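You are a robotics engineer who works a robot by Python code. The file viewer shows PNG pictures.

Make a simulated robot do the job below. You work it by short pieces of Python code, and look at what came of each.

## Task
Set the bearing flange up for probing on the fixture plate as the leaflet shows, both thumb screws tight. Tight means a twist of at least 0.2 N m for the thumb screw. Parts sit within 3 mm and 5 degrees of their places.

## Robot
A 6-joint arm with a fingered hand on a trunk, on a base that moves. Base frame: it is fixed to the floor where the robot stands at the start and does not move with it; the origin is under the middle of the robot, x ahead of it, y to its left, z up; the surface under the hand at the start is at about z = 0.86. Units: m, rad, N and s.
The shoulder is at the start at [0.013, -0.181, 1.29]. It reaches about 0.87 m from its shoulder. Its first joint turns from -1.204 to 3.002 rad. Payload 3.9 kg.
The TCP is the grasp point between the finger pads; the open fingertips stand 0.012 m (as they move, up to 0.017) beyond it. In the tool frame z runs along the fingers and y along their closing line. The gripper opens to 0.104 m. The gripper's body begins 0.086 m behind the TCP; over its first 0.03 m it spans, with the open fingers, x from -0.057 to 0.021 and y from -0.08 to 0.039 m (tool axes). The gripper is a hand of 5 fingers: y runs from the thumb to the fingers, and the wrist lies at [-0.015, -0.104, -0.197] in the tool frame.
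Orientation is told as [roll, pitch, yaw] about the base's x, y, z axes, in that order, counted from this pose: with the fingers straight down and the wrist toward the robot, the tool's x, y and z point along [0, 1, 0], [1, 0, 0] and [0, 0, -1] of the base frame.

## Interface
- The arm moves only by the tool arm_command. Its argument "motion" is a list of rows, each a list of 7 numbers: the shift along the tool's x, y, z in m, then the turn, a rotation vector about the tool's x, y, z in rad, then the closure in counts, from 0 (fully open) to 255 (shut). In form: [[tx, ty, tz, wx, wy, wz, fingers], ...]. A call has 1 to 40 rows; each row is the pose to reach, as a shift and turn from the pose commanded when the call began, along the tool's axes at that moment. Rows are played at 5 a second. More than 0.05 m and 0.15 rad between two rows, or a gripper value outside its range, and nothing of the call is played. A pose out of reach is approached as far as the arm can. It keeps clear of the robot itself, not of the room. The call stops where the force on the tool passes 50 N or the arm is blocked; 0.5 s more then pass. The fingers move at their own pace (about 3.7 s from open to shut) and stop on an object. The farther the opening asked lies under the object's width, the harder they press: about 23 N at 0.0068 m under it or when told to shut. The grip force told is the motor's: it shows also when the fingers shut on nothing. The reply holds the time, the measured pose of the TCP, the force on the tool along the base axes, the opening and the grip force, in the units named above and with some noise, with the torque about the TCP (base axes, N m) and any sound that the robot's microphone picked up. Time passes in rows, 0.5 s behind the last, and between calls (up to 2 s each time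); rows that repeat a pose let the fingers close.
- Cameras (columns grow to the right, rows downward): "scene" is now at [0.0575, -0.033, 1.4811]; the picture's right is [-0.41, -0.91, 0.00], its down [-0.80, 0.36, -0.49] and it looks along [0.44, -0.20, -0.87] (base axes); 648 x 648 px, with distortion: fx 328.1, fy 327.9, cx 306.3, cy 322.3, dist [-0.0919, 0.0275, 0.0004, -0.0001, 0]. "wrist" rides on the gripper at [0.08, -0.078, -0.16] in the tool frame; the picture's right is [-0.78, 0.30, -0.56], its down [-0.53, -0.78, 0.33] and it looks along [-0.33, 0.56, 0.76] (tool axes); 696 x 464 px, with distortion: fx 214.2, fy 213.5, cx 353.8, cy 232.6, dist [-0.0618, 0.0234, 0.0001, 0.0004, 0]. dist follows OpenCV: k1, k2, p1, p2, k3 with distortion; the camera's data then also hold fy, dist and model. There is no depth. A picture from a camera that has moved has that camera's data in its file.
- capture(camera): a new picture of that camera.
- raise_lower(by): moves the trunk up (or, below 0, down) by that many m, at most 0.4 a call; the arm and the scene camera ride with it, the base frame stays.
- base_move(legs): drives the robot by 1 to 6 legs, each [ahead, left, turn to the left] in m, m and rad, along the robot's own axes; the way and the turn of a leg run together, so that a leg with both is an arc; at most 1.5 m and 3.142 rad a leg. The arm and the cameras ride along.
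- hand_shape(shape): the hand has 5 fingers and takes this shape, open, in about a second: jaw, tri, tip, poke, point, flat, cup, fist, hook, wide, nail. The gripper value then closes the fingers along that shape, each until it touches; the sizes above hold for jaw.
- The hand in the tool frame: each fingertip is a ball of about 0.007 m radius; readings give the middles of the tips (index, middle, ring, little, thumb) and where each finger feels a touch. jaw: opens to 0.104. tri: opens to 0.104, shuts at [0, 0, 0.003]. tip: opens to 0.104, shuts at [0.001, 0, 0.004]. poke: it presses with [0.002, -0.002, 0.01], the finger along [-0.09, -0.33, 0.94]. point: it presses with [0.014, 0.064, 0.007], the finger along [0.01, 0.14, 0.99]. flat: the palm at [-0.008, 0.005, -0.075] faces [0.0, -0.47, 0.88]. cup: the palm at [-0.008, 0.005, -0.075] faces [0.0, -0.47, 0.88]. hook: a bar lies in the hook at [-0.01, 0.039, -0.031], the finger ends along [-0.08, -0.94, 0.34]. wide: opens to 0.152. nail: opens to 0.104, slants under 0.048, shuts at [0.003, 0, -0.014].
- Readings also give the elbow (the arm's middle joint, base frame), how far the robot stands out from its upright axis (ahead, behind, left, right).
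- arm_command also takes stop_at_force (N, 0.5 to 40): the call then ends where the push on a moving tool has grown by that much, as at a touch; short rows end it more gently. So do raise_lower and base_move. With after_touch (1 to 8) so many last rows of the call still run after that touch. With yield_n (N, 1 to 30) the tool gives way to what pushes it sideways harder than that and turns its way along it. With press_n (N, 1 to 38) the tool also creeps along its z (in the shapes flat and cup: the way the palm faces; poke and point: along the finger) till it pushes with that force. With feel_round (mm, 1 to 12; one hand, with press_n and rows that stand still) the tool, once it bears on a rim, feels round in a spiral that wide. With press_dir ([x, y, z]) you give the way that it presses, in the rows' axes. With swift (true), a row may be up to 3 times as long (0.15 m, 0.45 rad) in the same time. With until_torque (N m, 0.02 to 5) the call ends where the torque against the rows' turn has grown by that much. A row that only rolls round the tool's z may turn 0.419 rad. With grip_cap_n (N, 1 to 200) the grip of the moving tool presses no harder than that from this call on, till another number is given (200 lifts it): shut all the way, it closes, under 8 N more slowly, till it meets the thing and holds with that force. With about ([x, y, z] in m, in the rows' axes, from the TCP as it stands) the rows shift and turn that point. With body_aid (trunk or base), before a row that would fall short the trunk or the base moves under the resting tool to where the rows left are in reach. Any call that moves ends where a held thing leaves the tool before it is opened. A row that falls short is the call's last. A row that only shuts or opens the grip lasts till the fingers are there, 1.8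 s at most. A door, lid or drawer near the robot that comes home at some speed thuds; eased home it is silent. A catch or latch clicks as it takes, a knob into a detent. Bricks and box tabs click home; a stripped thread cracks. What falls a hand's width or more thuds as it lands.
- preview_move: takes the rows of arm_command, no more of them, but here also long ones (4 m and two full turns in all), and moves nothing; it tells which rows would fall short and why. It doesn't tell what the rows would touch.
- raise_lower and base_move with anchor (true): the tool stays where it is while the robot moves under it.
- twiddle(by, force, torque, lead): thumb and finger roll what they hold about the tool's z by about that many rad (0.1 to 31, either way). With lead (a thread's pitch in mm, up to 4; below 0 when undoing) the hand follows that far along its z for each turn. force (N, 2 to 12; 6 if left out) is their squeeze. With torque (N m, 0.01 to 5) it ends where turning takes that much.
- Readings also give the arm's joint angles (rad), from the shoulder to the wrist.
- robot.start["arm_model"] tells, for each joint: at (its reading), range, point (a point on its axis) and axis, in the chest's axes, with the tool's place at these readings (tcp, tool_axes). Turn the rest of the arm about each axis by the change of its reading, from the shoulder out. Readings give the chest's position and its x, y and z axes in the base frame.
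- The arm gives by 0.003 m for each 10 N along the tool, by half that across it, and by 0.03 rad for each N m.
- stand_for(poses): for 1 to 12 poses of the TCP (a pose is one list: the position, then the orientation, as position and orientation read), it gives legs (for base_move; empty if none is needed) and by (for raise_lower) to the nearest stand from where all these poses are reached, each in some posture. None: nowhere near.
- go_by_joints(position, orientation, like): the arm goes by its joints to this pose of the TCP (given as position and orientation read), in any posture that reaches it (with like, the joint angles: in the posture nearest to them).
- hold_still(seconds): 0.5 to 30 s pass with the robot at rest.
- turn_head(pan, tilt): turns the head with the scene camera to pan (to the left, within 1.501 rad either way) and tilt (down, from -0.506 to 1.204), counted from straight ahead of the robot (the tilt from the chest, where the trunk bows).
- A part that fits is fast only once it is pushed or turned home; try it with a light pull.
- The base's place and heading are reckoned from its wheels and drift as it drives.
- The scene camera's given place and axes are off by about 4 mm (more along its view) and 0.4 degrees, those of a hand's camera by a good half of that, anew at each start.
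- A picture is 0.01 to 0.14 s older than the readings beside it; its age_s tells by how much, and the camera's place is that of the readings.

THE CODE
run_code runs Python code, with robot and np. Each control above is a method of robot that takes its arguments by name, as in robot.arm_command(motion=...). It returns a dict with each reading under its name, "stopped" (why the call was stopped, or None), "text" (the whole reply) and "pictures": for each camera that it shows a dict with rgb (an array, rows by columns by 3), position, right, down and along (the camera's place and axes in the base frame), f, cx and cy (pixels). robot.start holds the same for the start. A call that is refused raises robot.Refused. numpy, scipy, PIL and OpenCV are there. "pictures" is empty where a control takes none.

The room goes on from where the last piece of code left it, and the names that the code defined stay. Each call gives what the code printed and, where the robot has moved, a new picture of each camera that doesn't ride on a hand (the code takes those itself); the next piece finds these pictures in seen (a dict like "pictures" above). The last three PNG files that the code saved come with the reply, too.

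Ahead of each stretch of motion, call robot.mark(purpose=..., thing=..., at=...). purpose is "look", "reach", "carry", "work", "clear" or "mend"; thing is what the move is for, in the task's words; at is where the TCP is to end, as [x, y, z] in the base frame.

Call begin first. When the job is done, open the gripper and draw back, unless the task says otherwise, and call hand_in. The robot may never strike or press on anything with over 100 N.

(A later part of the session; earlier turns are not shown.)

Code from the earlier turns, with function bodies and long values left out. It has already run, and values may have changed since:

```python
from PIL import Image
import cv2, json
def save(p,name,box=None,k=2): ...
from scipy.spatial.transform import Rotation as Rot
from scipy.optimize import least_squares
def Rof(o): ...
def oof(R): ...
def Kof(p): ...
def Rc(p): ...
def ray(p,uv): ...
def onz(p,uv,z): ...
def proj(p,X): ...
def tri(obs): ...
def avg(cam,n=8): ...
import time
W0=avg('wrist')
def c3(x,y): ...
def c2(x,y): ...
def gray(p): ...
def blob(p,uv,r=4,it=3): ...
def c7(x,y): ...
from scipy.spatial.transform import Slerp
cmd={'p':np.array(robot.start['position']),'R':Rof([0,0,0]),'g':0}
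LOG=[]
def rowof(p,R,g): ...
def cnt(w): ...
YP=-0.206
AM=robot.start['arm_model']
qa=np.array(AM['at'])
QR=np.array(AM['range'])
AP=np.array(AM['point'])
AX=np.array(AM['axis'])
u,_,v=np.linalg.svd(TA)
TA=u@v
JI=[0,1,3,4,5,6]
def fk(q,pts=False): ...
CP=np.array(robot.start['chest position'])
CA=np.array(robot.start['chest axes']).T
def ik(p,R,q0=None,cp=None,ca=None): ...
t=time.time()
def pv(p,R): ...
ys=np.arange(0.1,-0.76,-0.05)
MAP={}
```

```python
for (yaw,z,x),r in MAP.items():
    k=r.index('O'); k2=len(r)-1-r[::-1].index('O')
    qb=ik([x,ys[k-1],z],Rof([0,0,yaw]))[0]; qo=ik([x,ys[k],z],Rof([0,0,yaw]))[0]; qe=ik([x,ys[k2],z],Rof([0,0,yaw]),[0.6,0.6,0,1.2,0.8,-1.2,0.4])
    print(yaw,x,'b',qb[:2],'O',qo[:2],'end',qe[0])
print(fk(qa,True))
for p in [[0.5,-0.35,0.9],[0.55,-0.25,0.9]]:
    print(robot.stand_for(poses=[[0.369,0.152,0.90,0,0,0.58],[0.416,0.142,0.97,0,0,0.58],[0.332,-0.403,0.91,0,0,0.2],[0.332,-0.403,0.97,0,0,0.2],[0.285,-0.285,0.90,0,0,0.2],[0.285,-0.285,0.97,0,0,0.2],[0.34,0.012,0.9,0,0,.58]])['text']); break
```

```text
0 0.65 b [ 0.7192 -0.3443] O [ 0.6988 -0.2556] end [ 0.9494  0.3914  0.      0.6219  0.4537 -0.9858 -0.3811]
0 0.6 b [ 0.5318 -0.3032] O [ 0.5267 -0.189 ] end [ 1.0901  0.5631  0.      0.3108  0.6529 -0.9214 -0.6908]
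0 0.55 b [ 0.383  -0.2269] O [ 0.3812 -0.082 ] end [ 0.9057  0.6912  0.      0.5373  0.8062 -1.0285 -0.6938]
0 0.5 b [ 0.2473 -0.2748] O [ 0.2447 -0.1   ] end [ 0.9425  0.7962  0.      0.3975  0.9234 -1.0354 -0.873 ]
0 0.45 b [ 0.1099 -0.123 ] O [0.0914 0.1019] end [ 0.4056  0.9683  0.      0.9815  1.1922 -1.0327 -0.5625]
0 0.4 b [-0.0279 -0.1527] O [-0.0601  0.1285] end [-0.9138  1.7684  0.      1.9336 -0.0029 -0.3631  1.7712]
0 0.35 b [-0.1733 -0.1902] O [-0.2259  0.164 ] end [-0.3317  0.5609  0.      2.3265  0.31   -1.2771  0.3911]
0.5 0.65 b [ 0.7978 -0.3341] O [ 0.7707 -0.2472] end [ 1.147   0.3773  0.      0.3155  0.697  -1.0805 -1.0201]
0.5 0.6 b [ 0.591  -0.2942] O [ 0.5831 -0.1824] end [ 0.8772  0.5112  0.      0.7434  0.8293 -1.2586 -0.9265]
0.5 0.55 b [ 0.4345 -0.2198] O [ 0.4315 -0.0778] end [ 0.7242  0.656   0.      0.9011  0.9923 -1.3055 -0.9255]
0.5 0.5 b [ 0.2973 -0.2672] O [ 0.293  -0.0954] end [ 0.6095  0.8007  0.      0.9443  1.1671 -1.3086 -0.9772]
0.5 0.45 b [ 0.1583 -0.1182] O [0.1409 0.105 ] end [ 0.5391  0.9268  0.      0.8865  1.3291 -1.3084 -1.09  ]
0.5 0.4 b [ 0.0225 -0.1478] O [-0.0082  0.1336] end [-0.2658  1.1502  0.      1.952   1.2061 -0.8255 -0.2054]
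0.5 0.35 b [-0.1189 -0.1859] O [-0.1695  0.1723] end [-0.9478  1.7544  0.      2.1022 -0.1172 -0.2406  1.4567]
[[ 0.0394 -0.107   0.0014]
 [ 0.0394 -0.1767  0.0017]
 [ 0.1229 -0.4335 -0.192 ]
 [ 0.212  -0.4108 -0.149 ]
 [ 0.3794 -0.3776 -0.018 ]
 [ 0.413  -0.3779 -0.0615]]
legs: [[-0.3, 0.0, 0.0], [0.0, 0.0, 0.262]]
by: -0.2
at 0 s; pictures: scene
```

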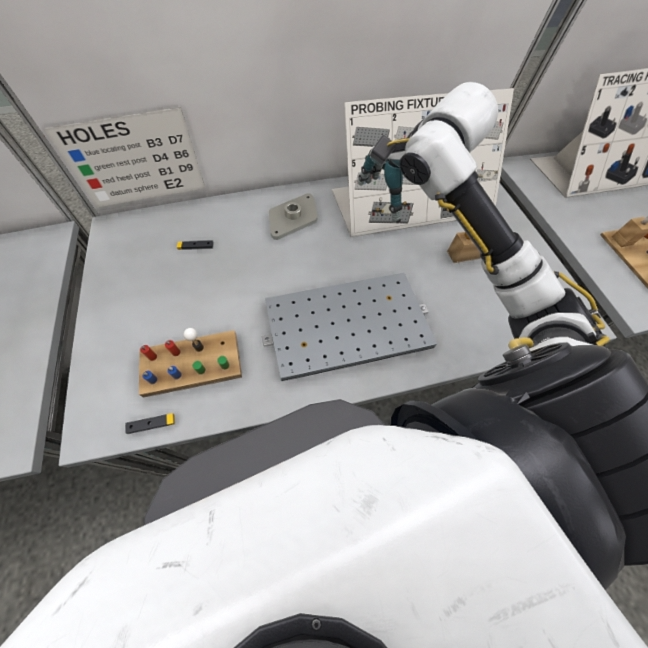

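```python
robot.mark(purpose='reach',thing='blue locating post',at=[0.369,0.152,0.90])
r=robot.hand_shape(shape='tri'); print(r['text']); last=r
W=avg('wrist',3); S=avg('scene',3); save(W,'w.png',(280,150,520,400),4); save(S,'s.png',(330,110,450,240),7)
```

```text
time: 0.9
position: [0.4582, -0.3714, 1.0649]
orientation: [0.001, 0.004, 0.001]
wrist_force: [0.4, 0.7, 0.2]
moment: [-0.01, 0.02, -0.02]
grip_width: 0.1023
grip_force: 0.2
shape: tri
fingertips: [[0.0082, 0.058, 0.0028], [-0.0093, 0.0592, 0.0048], [-0.0253, -0.0085, -0.0501], [-0.0364, -0.0093, -0.0561], [0.0, -0.059, 0.0017]]
joint angles: [0.265, 0.883, 0.0, 2.159, 0.792, -1.58, 0.442]
elbow: [0.0939, -0.4347, 1.0919]
trunk travel left (down, up): [-0.392, 0.065]
robot x, y, heading: [0.0012, -0.0016, 0.003]
stands out: [0.534, 0.284, 0.284, 0.52]
chest position: [-0.0263, -0.0041, 1.2893]
chest axes: [[0.9999, 0.0, -0.0128], [0.0, 1.0, 0.0035], [0.0128, -0.0035, 0.9999]]
head pan, tilt: [-0.426, 1.049]
at 1 s; pictures: scene, w.png, s.png
```

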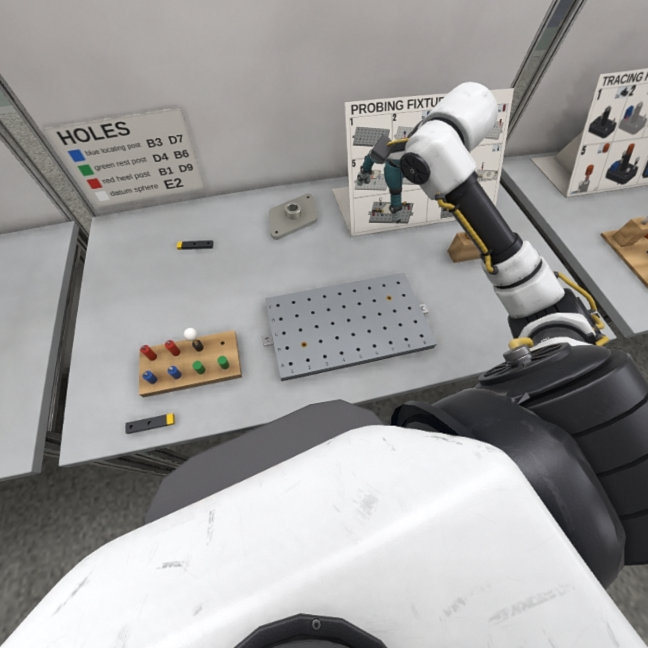

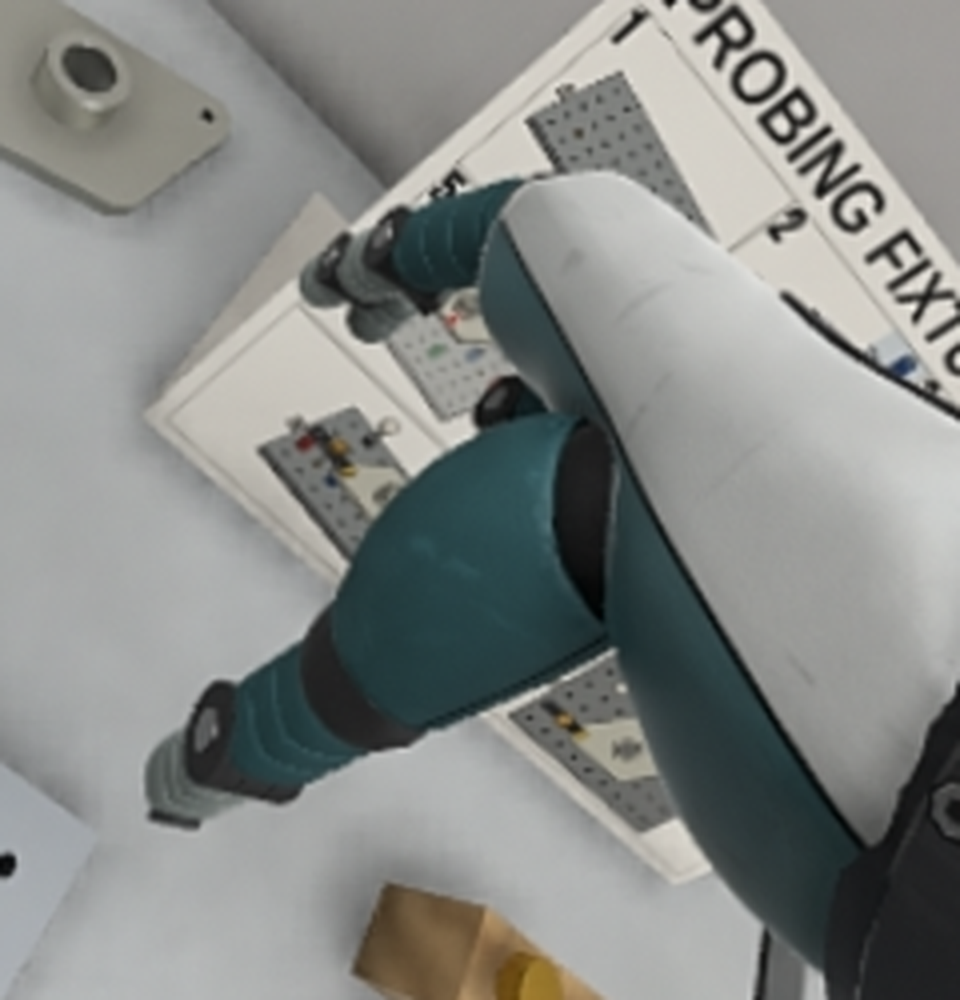

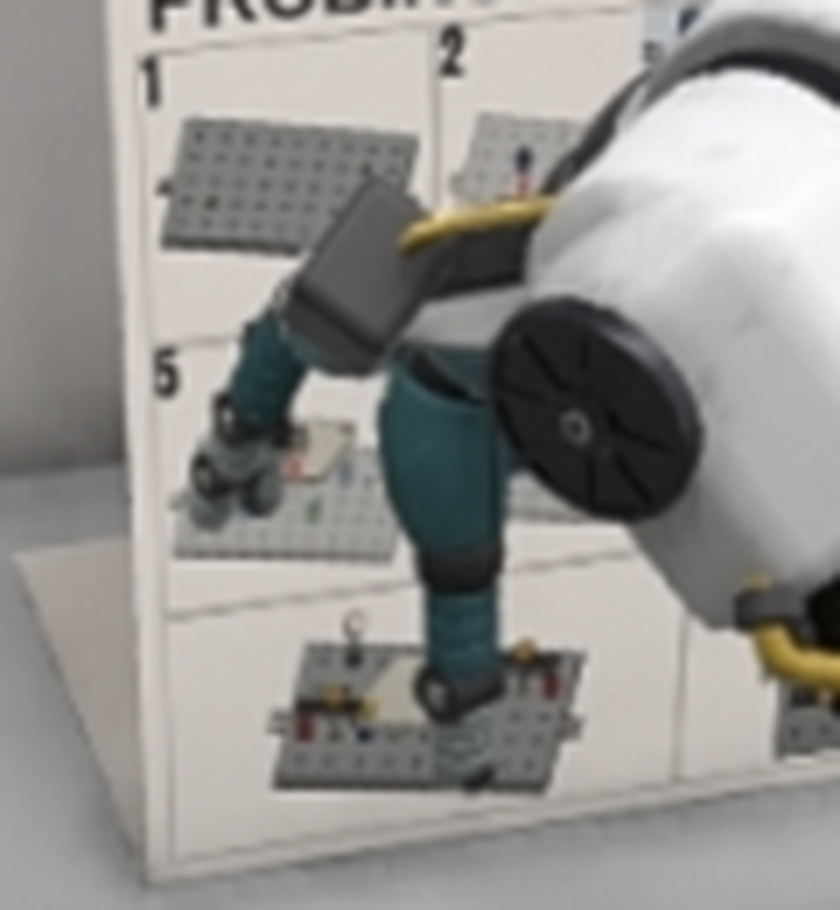

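```python
def marg(q):
    lim=-0.1-(q[0]-0.245)*0.30
    return min(q[1]-max(lim,-0.27), 0.4*(q[3]-0.45), 2.51-q[3], q[5]+2.0, -0.45-q[5], 1.35-q[1], q[0]+0.8)
t=time.time()
gx=np.arange(0.33,0.70,0.02); gy=np.arange(-0.70,0.03,0.02); yaws=[-0.5,-0.2,0.1,0.4,0.7,1.0]
MM=np.full((len(yaws),len(gx),len(gy)),-1.0)
for a,yaw in enumerate(yaws):
    for i,x in enumerate(gx):
        ms=[]
        for z in (0.90,0.98):
            row=np.full(len(gy),-0.5); j0=np.argmin(abs(gy+0.25))
            for rng in (range(j0,len(gy)),range(j0,-1,-1)):
                q=np.array([0.3,0.2,0,1.6,0.2,-1.4,0])
                for j in rng:
                    q,e,m,_=ik([x,gy[j],z],Rof([0,0,yaw]),q)
                    if e>1e-3: break
                    row[j]=marg(q)
                    if row[j]<-0.25: break
            ms.append(row)
        MM[a,i]=np.minimum(*ms)
print(time.time()-t)
from scipy.interpolate import RegularGridInterpolator as RGI
F=[RGI((gx,gy),MM[a],bounds_error=False,fill_value=-1) for a in range(len(yaws))]
U=np.array([np.cos(YP),np.sin(YP)]); V=np.array([np.sin(YP),-np.cos(YP)])
def hole0(n): return np.array([0.288,-0.106])+0.035*('ABCDE'.index(n[0])*U+(int(n[1])-1)*V)
T={'b1':[0.369,0.152],'b2':[0.3585,0.105],'g1':[0.349,0.059],'g2':[0.34,0.0125],'r1':[0.417,0.142],'r2':[0.407,0.095],'sp':[0.397,0.049]}
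for n in['B3','D7','D4','B6','B1','D9','E2']: T[n]=hole0(n)
PT=np.array(list(T.values())); res=[]
for th in np.arange(-0.5,0.5,0.025):
    c,s=np.cos(th),np.sin(th)
    for bx in np.arange(-0.4,0.0,0.01):
        BY=np.arange(-0.1,0.5,0.01)
        d=PT[None]-np.c_[np.full(len(BY),bx),BY][:,None]; L=d@np.array([[c,-s],[s,c]])
        m=np.max([f(L) for f in F],0).min(1); k=m.argmax(); res.append((m[k],bx,BY[k],th))
res.sort(reverse=True); print(np.array(res[:8]))
_,bx,by,th=res[0]; c,s=np.cos(th),np.sin(th); L=(PT-[bx,by])@np.array([[c,-s],[s,c]])
for n,l in zip(T,L): print(n,l,np.array([f(l)[0] for f in F]).round(2))
```

```text
53.14690113067627
[[ 0.2189 -0.24    0.18    0.175 ]
 [ 0.2182 -0.25    0.16    0.2   ]
 [ 0.2155 -0.24    0.16    0.2   ]
 [ 0.2121 -0.25    0.17    0.175 ]
 [ 0.2093 -0.26    0.17    0.225 ]
 [ 0.2052 -0.25    0.13    0.225 ]
 [ 0.2047 -0.27    0.14    0.25  ]
 [ 0.2029 -0.27    0.15    0.225 ]]
b1 [ 0.5948 -0.1336] [-0.14 -0.1  -0.03  0.06  0.15  0.23]
b2 [ 0.5763 -0.1781] [-0.07 -0.02  0.06  0.15  0.24  0.24]
g1 [ 0.5589 -0.2217] [0.01 0.07 0.16 0.26 0.31 0.23]
g2 [ 0.542  -0.2659] [0.11 0.19 0.28 0.37 0.33 0.24]
r1 [ 0.6403 -0.1518] [-0.01  0.02  0.09  0.16  0.22 -0.16]
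r2 [ 0.6223 -0.1963] [0.04 0.09 0.16 0.24 0.29 0.21]
sp [ 0.6045 -0.2399] [0.11 0.17 0.25 0.33 0.32 0.24]
B3 [ 0.4766 -0.4516] [0.5  0.46 0.38 0.36 0.37 0.31]
D7 [ 0.4895 -0.6075] [ 0.31  0.28  0.21 -0.13 -0.5  -0.5 ]
D4 [ 0.5286 -0.5101] [ 0.37  0.36  0.33  0.26  0.12 -0.48]
B6 [ 0.4376 -0.549 ] [-0.23 -0.28 -0.28 -0.24  0.22  0.15]
B1 [ 0.5026 -0.3866] [0.39 0.49 0.51 0.48 0.43 0.33]
D9 [ 0.4635 -0.6725] [ 0.22  0.16 -0.29 -0.5  -0.5  -0.5 ]
E2 [ 0.5871 -0.4581] [ 0.3   0.3   0.27  0.19 -0.36 -0.5 ]
at 1 s; pictures: none, as the robot has not moved
```

```python
def mkmap(zs,yaws):
    MM=np.full((len(yaws),len(gx),len(gy)),-1.0)
    for a,yaw in enumerate(yaws):
        ms=[]
        for z in zs:
            M=np.full((len(gx),len(gy)),-0.5); seen_={}
            st=[(int(np.argmin(abs(gx-0.53))),int(np.argmin(abs(gy+0.3))),np.array([0.3,0.2,0,1.6,0.2,-1.4,0]),1)]
            while st:
                st.sort(key=lambda s:s[3]); i,j,q,_=st.pop()
                if (i,j) in seen_ or not(0<=i<len(gx) and 0<=j<len(gy)): continue
                q,e,m,_=ik([gx[i],gy[j],z],Rof([0,0,yaw]),q); seen_[(i,j)]=1
                if e>1e-3: continue
                M[i,j]=marg(q)
                if M[i,j]>0: st+=[(i+di,j+dj,q,M[i,j]) for di,dj in((1,0),(-1,0),(0,1),(0,-1))]
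            ms.append(M)
        MM[a]=np.minimum(*ms)
    return MM
def best(MM,PT,names):
    F=[RGI((gx,gy),MM[a],bounds_error=False,fill_value=-1) for a in range(len(MM))]; res=[]
    for th in np.arange(-0.5,0.6,0.025):
        c,s=np.cos(th),np.sin(th)
        for bx in np.arange(-0.4,0.0,0.01):
            BY=np.arange(-0.2,0.5,0.01)
            d=PT[None]-np.c_[np.full(len(BY),bx),BY][:,None]; L=d@np.array([[c,-s],[s,c]])
            m=np.max([f(L) for f in F],0).min(1); k=m.argmax(); res.append((m[k],bx,BY[k],th))
    res.sort(reverse=True); print(np.array(res[:4]))
    _,bx,by,th=res[0]; c,s=np.cos(th),np.sin(th); L=(PT-[bx,by])@np.array([[c,-s],[s,c]])
    for n,l in zip(names,L): print(n,l,np.array([f(l)[0] for f in F]).round(2))
M0=mkmap((0.90,0.98),yaws)
for a in (1,3):
    print('yaw',yaws[a]); print('     '+''.join('%3d'%round(-y*100) for y in gy[::-1]))
    for i in range(len(gx)-1,-1,-1): print('%.2f '%gx[i]+''.join('%3d'%(m*100) if m>0 else '  .' for m in M0[a,i,::-1]))
best(M0,PT,T)
M5=mkmap((0.85,0.93),yaws); best(M5,PT,T)
```

```text
yaw -0.2
      -2  0  2  4  6  8 10 12 14 16 18 20 22 24 26 28 30 32 34 36 38 40 42 44 46 48 50 52 54 56 58 60 62 64 66 68 70
0.69   .  .  .  .  .  .  .  3  6 10 14 14 14 14 13 13 12 10  8  6  2  .  .  .  .  .  .  .  .  .  .  .  .  .  .  .  .
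0.67   .  .  .  .  .  .  .  1  5  9 12 16 20 21 20 20 19 18 17 15 13 10  6  1  .  .  .  .  .  .  .  .  .  .  .  .  .
0.65   .  .  .  .  .  .  .  .  1  5  9 13 17 21 25 26 25 24 23 22 20 18 15 12  8  2  .  .  .  .  .  .  .  .  .  .  .
0.63   .  .  .  .  .  .  .  .  .  2  6 10 15 19 23 28 30 29 28 27 26 24 22 20 17 13  8  0  .  .  .  .  .  .  .  .  .
0.61   .  .  .  .  .  .  .  .  .  .  3  8 12 17 22 26 31 34 33 32 31 29 28 25 23 20 17 12  5  .  .  .  .  .  .  .  .
0.59   .  .  .  .  .  .  .  .  .  .  0  5 10 15 20 25 30 35 37 37 35 34 32 30 28 26 23 19 15  9  .  .  .  .  .  .  .
0.57   .  .  .  .  .  .  .  .  .  .  .  2  8 13 18 24 29 35 40 41 39 38 37 35 33 31 28 25 21 17 11  1  .  .  .  .  .
0.55   .  .  .  .  .  .  .  .  .  .  .  0  5 11 17 23 29 34 40 44 43 42 41 39 37 35 33 30 27 23 18 13  3  .  .  .  .
0.53   .  .  .  .  .  .  .  .  .  .  .  .  3  9 16 22 28 34 40 45 47 46 44 43 41 39 37 34 31 28 24 19 13  3  .  .  .
0.51   .  .  .  .  .  .  .  .  .  .  .  .  1  7 14 21 28 34 40 43 47 49 48 46 45 43 40 38 35 32 29 25 20 13  1  .  .
0.49   .  .  .  .  .  .  .  .  .  .  .  .  .  6 13 20 27 34 39 43 47 52 51 50 48 46 44 41 39 36 33 29 25 20 12  .  .
0.47   .  .  .  .  .  .  .  .  .  .  .  .  .  4 12 19 27 34 38 43 49 52 54 48 42 36 32 29 27 26 26 27 28 24 19 11  .
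0.45   .  .  .  .  .  .  .  .  .  .  .  .  .  2 10 19 27 34 37 39 41 44 43 34 26 19 13  9  8  8 10 12 15 19 23 17  7
0.43   .  .  .  .  .  .  .  .  .  .  .  .  .  0  9 18 28 29 30 32 34 37 23  5  .  .  .  .  .  .  .  .  .  2 10 16 15
0.41   .  .  .  .  .  .  .  .  .  .  .  .  .  .  8 18 21 22 23 25 27  .  .  .  .  .  .  .  .  .  .  .  .  .  .  0 10
0.39   .  .  .  .  .  .  .  .  .  .  .  .  .  .  7 14 14 15 16 18  .  .  .  .  .  .  .  .  .  .  .  .  .  .  .  .  .
0.37   .  .  .  .  .  .  .  .  .  .  .  .  .  .  5  8  7  8 10  .  .  .  .  .  .  .  .  .  .  .  .  .  .  .  .  .  .
0.35   .  .  .  .  .  .  .  .  .  .  .  .  .  .  2  1  1  2  .  .  .  .  .  .  .  .  .  .  .  .  .  .  .  .  .  .  .
0.33   .  .  .  .  .  .  .  .  .  .  .  .  .  .  .  .  .  .  .  .  .  .  .  .  .  .  .  .  .  .  .  .  .  .  .  .  .
yaw 0.4
      -2  0  2  4  6  8 10 12 14 16 18 20 22 24 26 28 30 32 34 36 38 40 42 44 46 48 50 52 54 56 58 60 62 64 66 68 70
0.69   .  .  .  0  3  7 10 12 12 12 12 12 11  9  7  4  .  .  .  .  .  .  .  .  .  .  .  .  .  .  .  .  .  .  .  .  .
0.67   .  .  .  .  1  5  9 13 17 20 20 19 19 18 17 15 13 10  6  .  .  .  .  .  .  .  .  .  .  .  .  .  .  .  .  .  .
0.65   .  .  .  .  .  3  7 11 15 19 23 26 25 24 23 22 21 19 16 13  9  3  .  .  .  .  .  .  .  .  .  .  .  .  .  .  .
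0.63   .  .  .  .  .  .  3  8 12 16 21 25 30 30 29 28 27 25 23 21 18 14 10  2  .  .  .  .  .  .  .  .  .  .  .  .  .
0.61   .  .  .  .  .  .  0  5  9 14 19 23 28 33 34 33 32 31 29 27 25 22 18 14  8  .  .  .  .  .  .  .  .  .  .  .  .
0.59   .  .  .  .  .  .  .  2  6 11 17 22 27 32 37 38 37 35 34 32 30 28 25 21 17 12  3  .  .  .  .  .  .  .  .  .  .
0.57   .  .  .  .  .  .  .  .  4  9 15 20 26 31 36 42 41 40 38 37 35 33 30 27 24 20 14  6  .  .  .  .  .  .  .  .  .
0.55   .  .  .  .  .  .  .  .  1  7 13 19 25 30 36 39 42 44 42 41 39 37 35 32 29 26 21 16  8  .  .  .  .  .  .  .  .
0.53   .  .  .  .  .  .  .  .  .  5 11 17 24 30 35 38 41 44 46 45 43 41 39 36 34 31 27 23 17  9  .  .  .  .  .  .  .
0.51   .  .  .  .  .  .  .  .  .  2  9 16 23 30 34 37 41 45 49 48 47 45 43 40 38 35 32 28 23 17  9  .  .  .  .  .  .
0.49   .  .  .  .  .  .  .  .  .  0  7 15 22 29 33 38 42 47 52 52 50 48 46 44 41 39 36 32 28 23 17  8  .  .  .  .  .
0.47   .  .  .  .  .  .  .  .  .  .  5 13 22 29 33 39 45 48 51 54 48 42 37 33 31 29 28 28 29 28 23 16  5  .  .  .  .
0.45   .  .  .  .  .  .  .  .  .  .  3 12 21 28 34 36 38 40 44 43 35 28 22 18 15 14 14 15 17 19 22 21 14  .  .  .  .
0.43   .  .  .  .  .  .  .  .  .  .  1 11 21 26 27 29 31 33 36 27 16  5  .  .  .  .  .  .  .  4  9 15 20 11  .  .  .
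0.41   .  .  .  .  .  .  .  .  .  .  . 10 19 19 20 22 24 27 16  .  .  .  .  .  .  .  .  .  .  .  .  .  8 15  5  .  .
0.39   .  .  .  .  .  .  .  .  .  .  .  9 12 12 13 15 17  .  .  .  .  .  .  .  .  .  .  .  .  .  .  .  .  2 11  .  .
0.37   .  .  .  .  .  .  .  .  .  .  .  5  5  5  7  9  .  .  .  .  .  .  .  .  .  .  .  .  .  .  .  .  .  .  .  7  .
0.35   .  .  .  .  .  .  .  .  .  .  .  .  .  .  1  .  .  .  .  .  .  .  .  .  .  .  .  .  .  .  .  .  .  .  .  .  .
0.33   .  .  .  .  .  .  .  .  .  .  .  .  .  .  .  .  .  .  .  .  .  .  .  .  .  .  .  .  .  .  .  .  .  .  .  .  .
[[ 0.2189 -0.24    0.18    0.175 ]
 [ 0.2182 -0.25    0.16    0.2   ]
 [ 0.2166 -0.25    0.14    0.225 ]
 [ 0.2155 -0.24    0.16    0.2   ]]
b1 [ 0.5948 -0.1336] [-0.5  -0.5  -0.13  0.06  0.15  0.23]
b2 [ 0.5763 -0.1781] [-0.37 -0.05  0.06  0.15  0.24  0.24]
g1 [ 0.5589 -0.2217] [0.01 0.07 0.16 0.26 0.31 0.23]
g2 [ 0.542  -0.2659] [0.11 0.19 0.28 0.37 0.33 0.24]
r1 [ 0.6403 -0.1518] [-0.1   0.02  0.09  0.16  0.22  0.16]
r2 [ 0.6223 -0.1963] [0.04 0.09 0.16 0.24 0.29 0.21]
sp [ 0.6045 -0.2399] [0.11 0.17 0.25 0.33 0.32 0.24]
B3 [ 0.4766 -0.4516] [0.5  0.46 0.38 0.36 0.37 0.31]
D7 [ 0.4895 -0.6075] [ 0.31  0.28  0.21 -0.13 -0.5  -0.5 ]
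D4 [ 0.5286 -0.5101] [ 0.37  0.36  0.33  0.26  0.12 -0.48]
B6 [ 0.4376 -0.549 ] [-0.23 -0.28 -0.28  0.08  0.22  0.15]
B1 [ 0.5026 -0.3866] [0.39 0.49 0.51 0.48 0.43 0.33]
D9 [ 0.4635 -0.6725] [ 0.22  0.16 -0.29 -0.5  -0.5  -0.5 ]
E2 [ 0.5871 -0.4581] [ 0.3   0.3   0.27  0.19 -0.36 -0.5 ]
[[ 0.2042 -0.23    0.17    0.2   ]
 [ 0.1994 -0.23    0.15    0.225 ]
 [ 0.1989 -0.25    0.15    0.25  ]
 [ 0.1972 -0.26    0.14    0.275 ]]
b1 [ 0.5835 -0.1366] [-0.5  -0.5  -0.11  0.05  0.14  0.21]
b2 [ 0.5639 -0.1806] [-0.49 -0.03  0.05  0.14  0.22  0.29]
g1 [ 0.5454 -0.2238] [-0.    0.06  0.14  0.24  0.32  0.32]
g2 [ 0.5273 -0.2676] [0.09 0.16 0.26 0.35 0.42 0.33]
r1 [ 0.6285 -0.156 ] [-0.14  0.01  0.08  0.16  0.22  0.13]
r2 [ 0.6094 -0.2001] [0.03 0.08 0.15 0.23 0.27 0.19]
sp [ 0.5905 -0.2432] [0.1  0.15 0.23 0.31 0.3  0.22]
B3 [ 0.4574 -0.4515] [0.49 0.46 0.39 0.35 0.36 0.3 ]
D7 [ 0.4664 -0.6078] [ 0.3   0.26  0.19 -0.17 -0.5  -0.5 ]
D4 [ 0.5078 -0.5113] [ 0.36  0.35  0.31  0.24  0.09 -0.48]
B6 [ 0.4159 -0.548 ] [ 0.02 -0.32 -0.33  0.07  0.2   0.07]
B1 [ 0.485  -0.3872] [0.41 0.49 0.49 0.46 0.41 0.34]
D9 [ 0.4387 -0.6721] [ 0.21  0.14 -0.37 -0.5  -0.5  -0.5 ]
E2 [ 0.5676 -0.4609] [ 0.28  0.29  0.25  0.18 -0.43 -0.5 ]
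at 1 s; pictures: none, as the robot has not moved
```

```python
def brief(r):
    global last; last=r; LOG.append({k:v for k,v in r.items() if k!='pictures'})
    skip=('fingertips','elbow','trunk travel','stands out','chest','head pan','shape','robot x')
    print(' | '.join(l for l in r['text'].split('\n') if not l.startswith(skip)))
def mkrows(wps,v=0.04,w=0.11,blend=0.03,ease=True):
    # wps: list of (p,R,g); corners are rounded, speed eased at both ends
    P=[cmd['p']]+[np.array(a[0],float) for a in wps]; Rs=[cmd['R']]; G=[cmd['g']]
    for a in wps: Rs.append(Rs[-1] if a[1] is None else a[1]); G.append(G[-1] if a[2] is None else a[2])
    L=[max(np.linalg.norm(P[i+1]-P[i])/v,Rot.from_matrix(Rs[i].T@Rs[i+1]).magnitude()/w,1e-3) for i in range(len(wps))]
    s=np.r_[0,np.cumsum(L)]; sl=Slerp(s,Rot.from_matrix(np.array(Rs))); P=np.array(P)
    def lin(t): return np.array([np.interp(t,s,P[:,k]) for k in range(3)])
    def pos(t):
        for i in range(1,len(s)-1):
            b=min(blend/v,L[i-1]*0.4,L[i]*0.4)
            if b>0 and abs(t-s[i])<b:
                u=(t-s[i]+b)/(2*b); return (1-u)**2*lin(s[i]-b)+2*u*(1-u)*P[i]+u*u*lin(s[i]+b)
        return lin(t)
    n=1
    while True:
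        sp=np.array([min(1,(k+.7)/2.5,(n-k-.3)/2.5) if ease else 1 for k in range(n)])
        if sp.sum()>=s[-1]-1e-9: break
        n+=1
    ts=np.minimum(np.cumsum(sp)/sp.sum()*s[-1],s[-1])
    return [(pos(t),sl(t).as_matrix(),np.interp(t,s,G)) for t in ts]
def sync(r=None):
    r=r or last; cmd['p']=np.array(r['position']); cmd['R']=Rof(r['orientation'])
def play(tr,check=True,**kw):
    rows=[rowof(*a) for a in tr]
    if check:
        tx=robot.preview_move(motion=rows)['text']
        if not tx.startswith('every'): raise RuntimeError(tx)
    r=robot.arm_command(motion=rows,**kw); brief(r)
    cmd['p'],cmd['R'],cmd['g']=np.array(tr[-1][0]),tr[-1][1],tr[-1][2]
    if r['stopped'] or 'press_n' in kw or 'yield_n' in kw:
        print('STOPPED:',r['stopped']); cmd['p']=np.array(r['position'])
        if Rot.from_matrix(cmd['R'].T@Rof(r['orientation'])).magnitude()>0.02: cmd['R']=Rof(r['orientation'])
    return r
def go(wps,v=0.04,w=0.11,blend=0.03,ease=True,**kw): return play(mkrows(wps,v,w,blend,ease),**kw)
def Y(yaw): return Rof([0,0,yaw])
r=go([([0.60,-0.15,1.01],Y(0.55),cnt(0.034))])
print(r['fingertips'],list(r['pictures']))
S1=avg('scene',12); W1=avg('wrist',8)
save(S1,'s.png',(335,80,525,245),7); save(W1,'w.png',None,2)
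```

```text
time: 4.0 | position: [0.6019, -0.1483, 1.0125] | orientation: [-0.001, 0.0, 0.546] | wrist_force: [0.6, -0.3, 0.1] | moment: [-0.02, -0.01, 0.02] | grip_width: 0.0341 | grip_force: 0.1 | joint angles: [0.723, -0.073, 0.0, 1.539, 0.244, -1.67, -0.421] | joints allow a turn about the tool's z of: [0.698, -1.222]
[[0.0092, 0.0243, 0.004], [-0.0092, 0.0238, 0.0034], [-0.0248, -0.0069, -0.0547], [-0.0363, -0.0082, -0.062], [-0.0004, -0.0249, 0.0033]] []
at 4 s; pictures: scene, s.png, w.png
```

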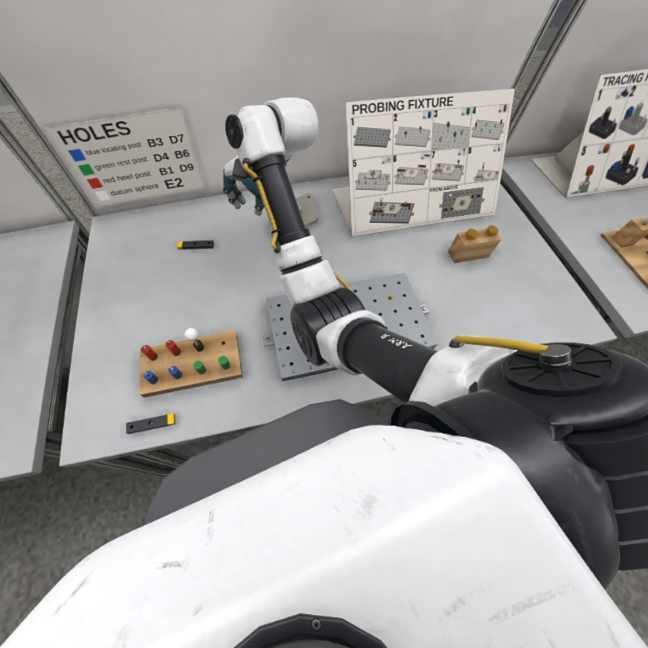

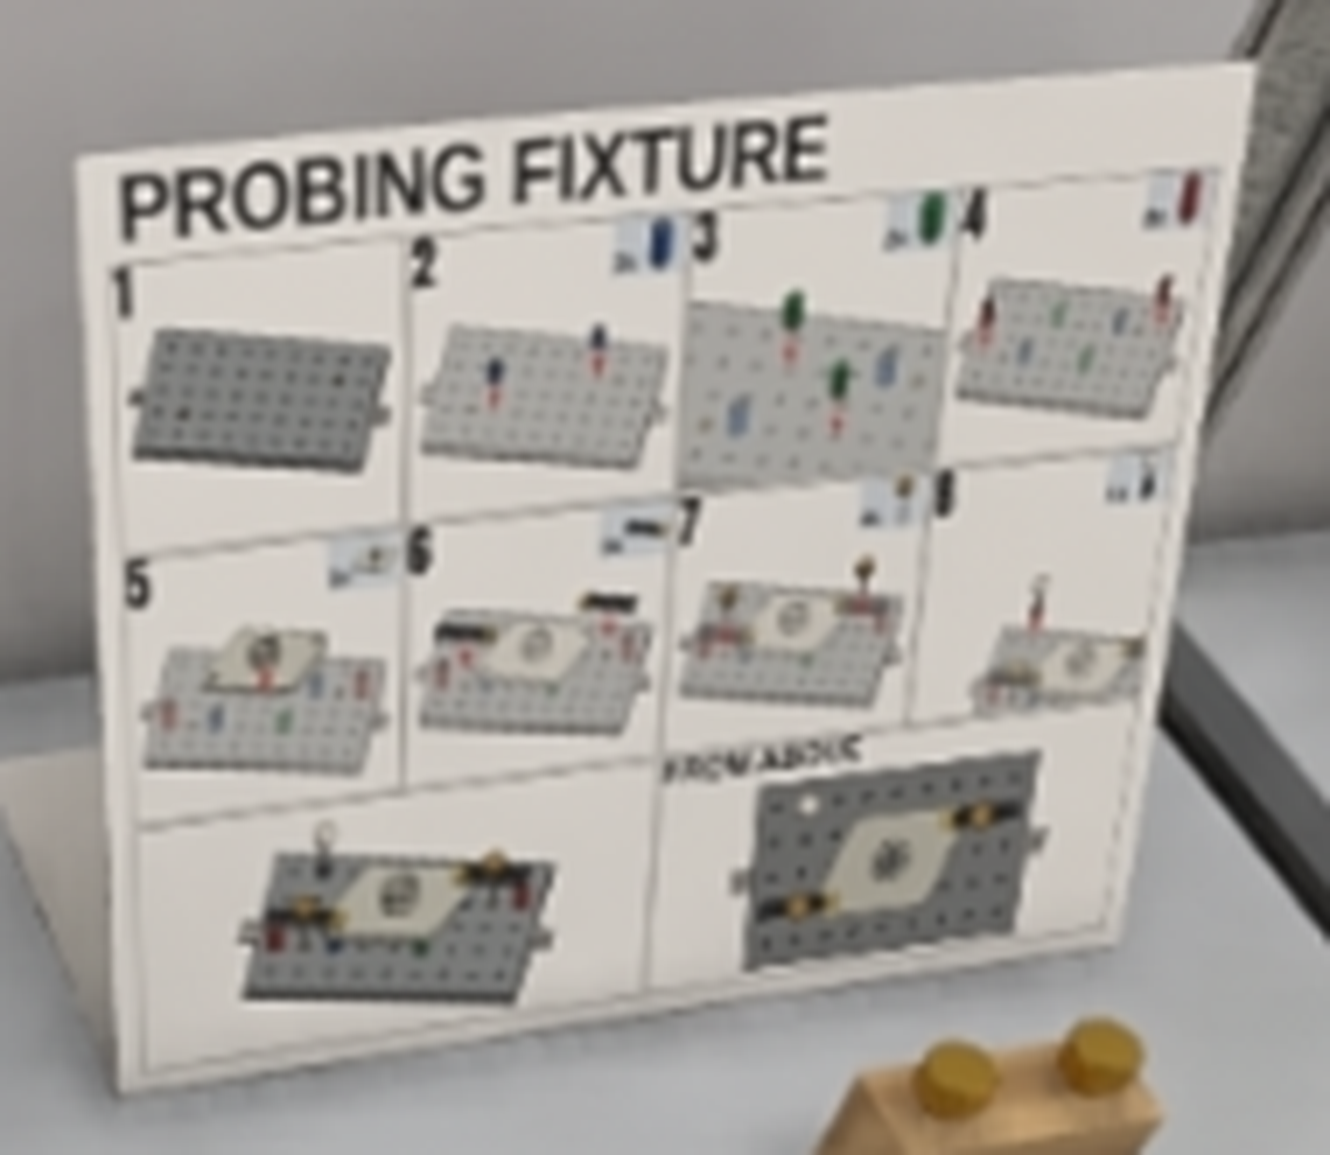

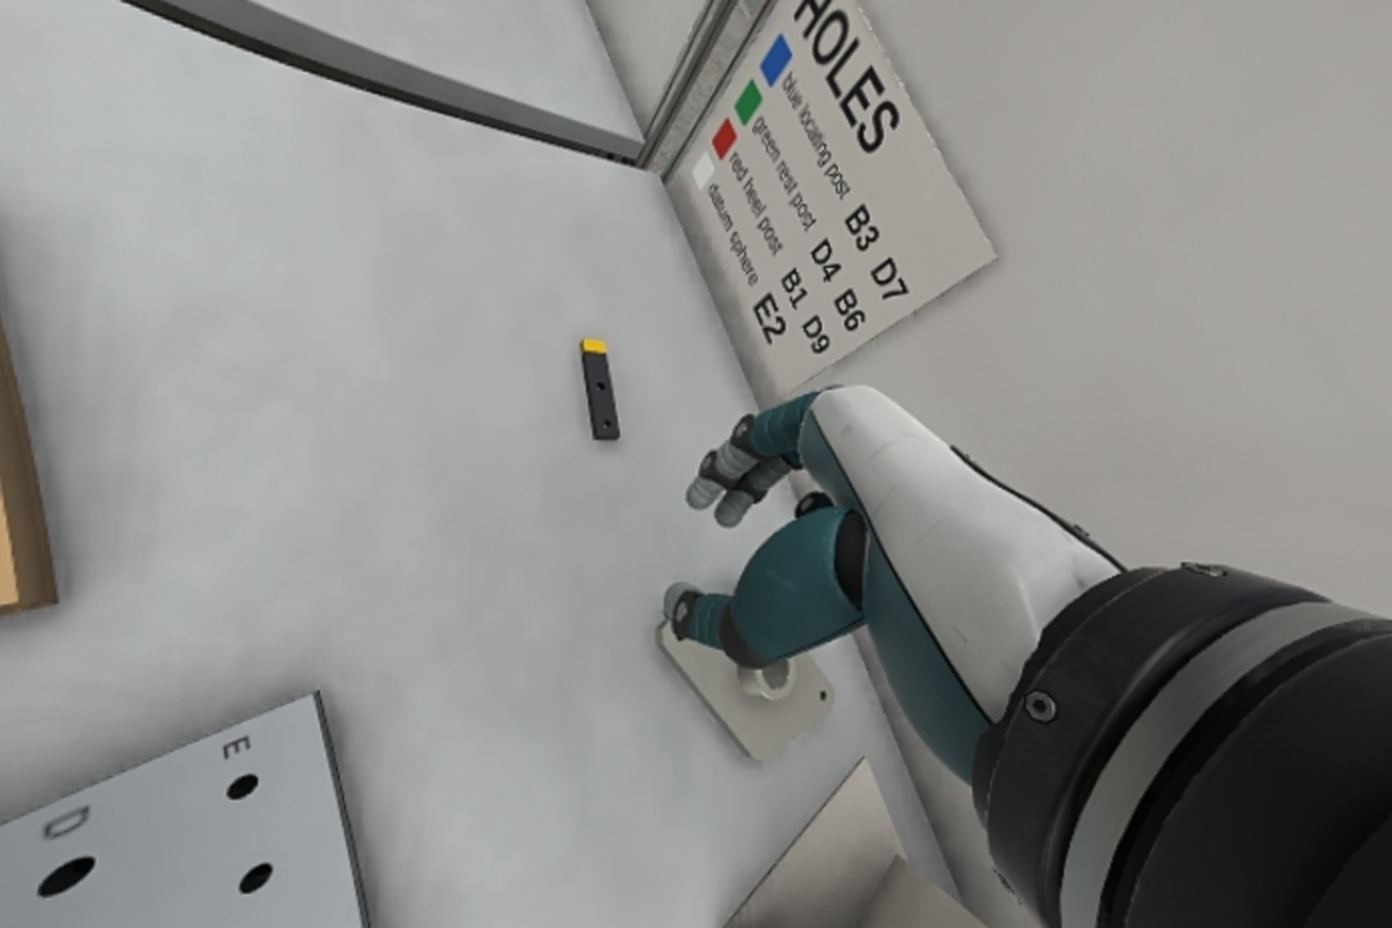

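```python
ps=[robot.capture(camera='wrist') for _ in range(4)]
print([k for k in ps[0]]); 
for q in ps: print(q['pictures']['wrist']['position'],q['pictures']['wrist']['along'])
print(last['elbow'])
def drive(x,y,h,**kw):
    x0,y0,h0=last['robot x, y, heading']; th=h-h0
    d=np.array([[np.cos(h0),np.sin(h0)],[-np.sin(h0),np.cos(h0)]])@[x-x0,y-y0]
    if abs(th)>1e-4: d=np.linalg.solve(np.array([[np.sin(th),-(1-np.cos(th))],[1-np.cos(th),np.sin(th)]])/th,d)
    r=robot.base_move(legs=[[float(d[0]),float(d[1]),float(th)]],**kw); brief(r); sync(r); print(r['robot x, y, heading'],r['stopped']); return r
r=drive(-0.275,0.135,0.225)
S2=avg('scene',8); W2=avg('wrist',8); save(W2,'w.png',None,2)
```

```text
['stopped', 'text', 'taken', 'pictures']
[ 0.492  -0.1202  1.1695] [ 0.6496  0.0034 -0.7602]
[ 0.492  -0.1202  1.1695] [ 0.6496  0.0034 -0.7602]
[ 0.492  -0.1202  1.1695] [ 0.6496  0.0034 -0.7602]
[ 0.492  -0.1202  1.1695] [ 0.6496  0.0034 -0.7602]
[0.2477, -0.1589, 1.0582]
time: 6.8 | position: [0.348, 0.1164, 1.0119] | orientation: [0.002, 0.0, 0.766] | wrist_force: [-0.1, -1.1, 0.0] | moment: [-0.01, -0.03, -0.01] | grip_width: 0.0341 | grip_force: 0.1 | joint angles: [0.723, -0.072, 0.0, 1.538, 0.25, -1.67, -0.419]
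[-0.2679, 0.131, 0.216] None
at 7 s; pictures: scene, w.png
```

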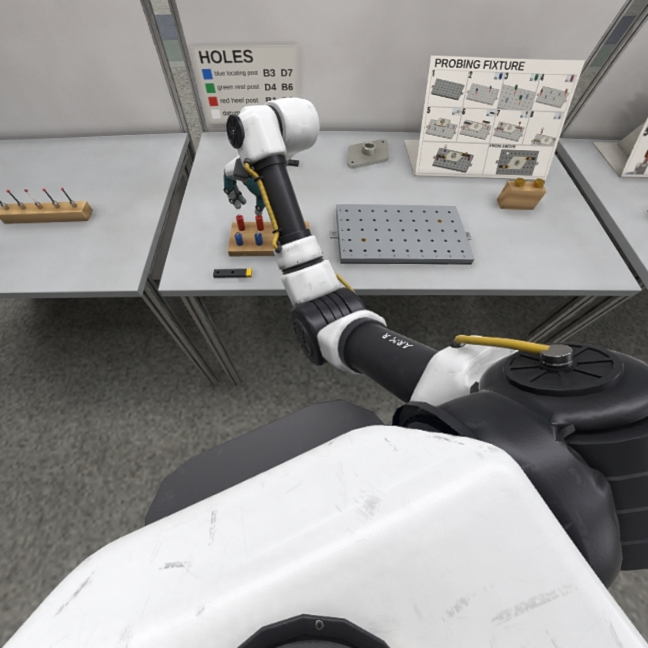

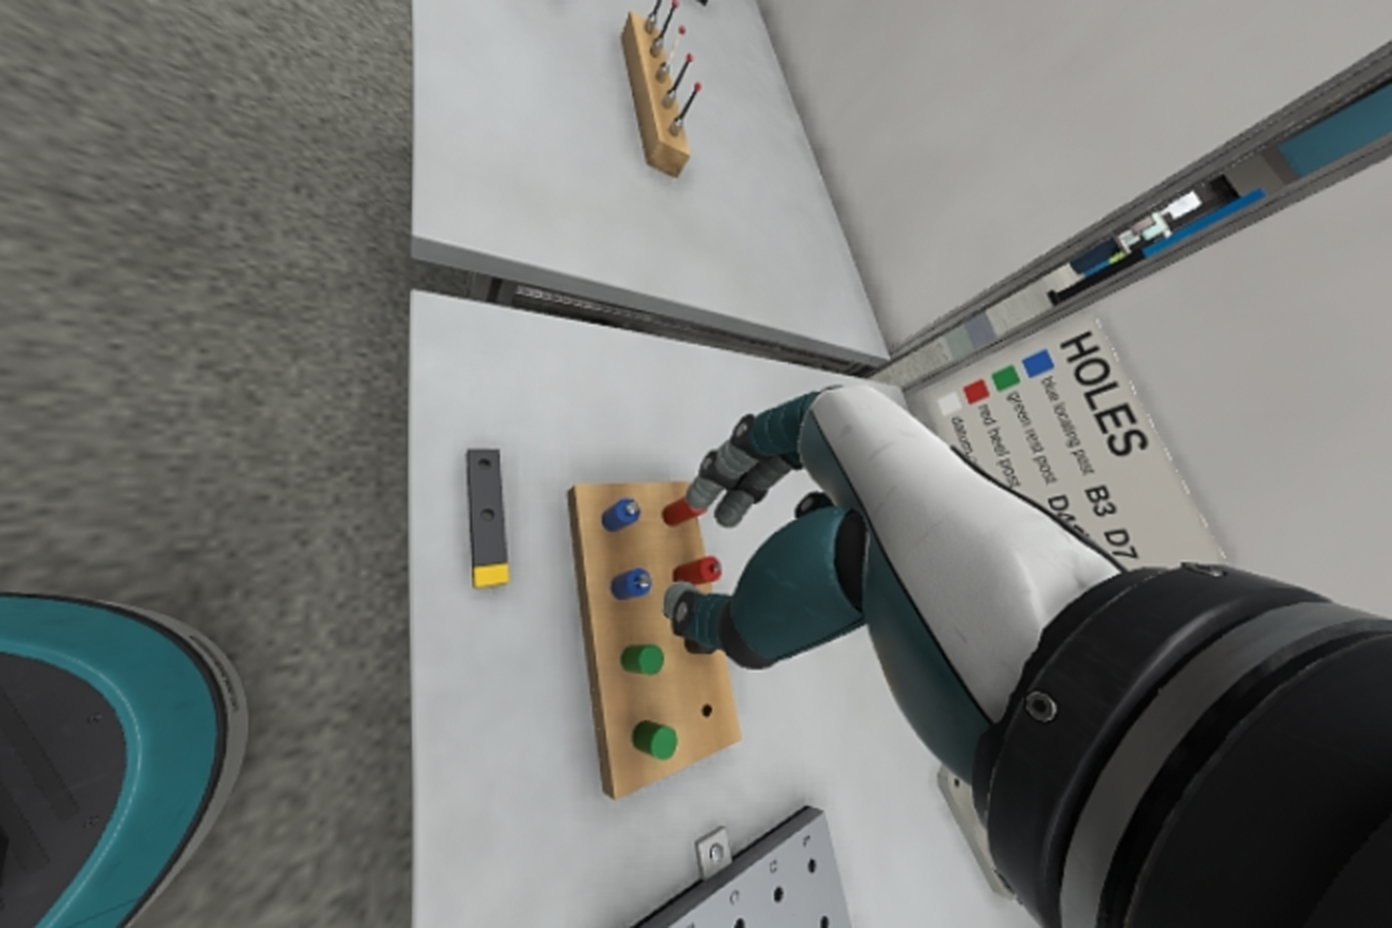

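```python
# reported mount of the wrist camera
prs=[(W0,robot.start),(W,LOG and {'position':[0.4582,-0.3714,1.0649],'orientation':[0.001,0.004,0.001]}),(W1,LOG[0]),(W2,LOG[1])]
def mount():
    global MT,MR
    MR=Rot.from_matrix([Rof(r['orientation']).T@Rc(p) for p,r in prs]).mean().as_matrix()
    ts=np.array([(Rc(p)@MR.T).T@(p['position']-np.array(r['position'])) for p,r in prs]); MT=ts.mean(0)
    return ts
print(mount(),MR)
for p,r in prs: print(Rot.from_matrix(MR.T@Rof(r['orientation']).T@Rc(p)).as_rotvec())
def tcp(p):
    R=Rc(p)@MR.T; return p['position']-R@MT,R
def zoom(p,c,h,k,name=None,curves=(),pts=(),gam=1.0):
    hx,hy=(h,h) if np.isscalar(h) else h
    x0,y0=int(c[0]-hx),int(c[1]-hy); M=np.array([[k,0,(-x0+.5)*k-.5],[0,k,(-y0+.5)*k-.5]])
    src=(p['fl'] if 'fl' in p else p['rgb']).astype(np.float32)
    im=cv2.warpAffine(src,M,(int(2*hx*k),int(2*hy*k)),flags=cv2.INTER_CUBIC)
    im=np.ascontiguousarray((255*(np.clip(im,0,255)/255)**gam).astype(np.uint8))
    for cu in curves:
        q=(np.array(cu).reshape(-1,2)@M[:,:2].T+M[:,2])*16
        cv2.polylines(im,[q.round().astype(np.int32)],False,(255,0,255),1,cv2.LINE_AA,4)
    for q in pts:
        q=M[:,:2]@q+M[:,2]; cv2.drawMarker(im,(int(round(q[0])),int(round(q[1]))),(255,255,0),cv2.MARKER_CROSS,9,1)
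    if name: Image.fromarray(im).save(name); print(name,'origin',x0,y0,'k',k)
    return im
def ballc(p,X,r):
    d=np.array(X)-p['position']; d/=np.linalg.norm(d); a=np.cross(d,[0.3,.5,.8]); a/=np.linalg.norm(a); b=np.cross(d,a)
    t=np.linspace(0,2*np.pi,40); return proj(p,X+r*(np.outer(np.cos(t),a)+np.outer(np.sin(t),b)))
def circ(p,X,r,R=np.eye(3)):
    t=np.linspace(0,2*np.pi,40); return proj(p,np.array(X)+r*np.c_[np.cos(t),np.sin(t),0*t]@R.T)
tp,tR=tcp(W1); ft=(np.array(LOG[0]['fingertips'])+np.array(LOG[1]['fingertips']))/2; print(LOG[0]['fingertips'],LOG[1]['fingertips'])
zoom(W1,(370,262),(60,65),8,'a.png',[ballc(W1,tp+tR@f,0.007) for f in ft],gam=0.8)
zoom(W2,(330,315),(55,85),7,'b.png',gam=0.8)
zoom(S2,(250,215),(40,65),9,'c.png',gam=0.8);
```

```text
[[ 0.0798 -0.0785 -0.1592]
 [ 0.0798 -0.0786 -0.1592]
 [ 0.0809 -0.0794 -0.1571]
 [ 0.0787 -0.0791 -0.1588]] [[-0.7762 -0.5348 -0.3339]
 [ 0.2951 -0.7762  0.5572]
 [-0.5572  0.334   0.7603]]
[ 0.0004 -0.0003  0.0018]
[0.001  0.0018 0.0017]
[-0.0002 -0.0004 -0.0023]
[-0.0012 -0.0011 -0.0012]
[[0.0092, 0.0243, 0.004], [-0.0092, 0.0238, 0.0034], [-0.0248, -0.0069, -0.0547], [-0.0363, -0.0082, -0.062], [-0.0004, -0.0249, 0.0033]] [[0.0092, 0.0243, 0.004], [-0.0092, 0.0238, 0.0034], [-0.0248, -0.0069, -0.0547], [-0.0363, -0.0082, -0.062], [-0.0004, -0.0249, 0.0033]]
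a.png origin 310 197 k 8
b.png origin 275 230 k 7
c.png origin 210 150 k 9
at 7 s; pictures: a.png, b.png, c.png
```

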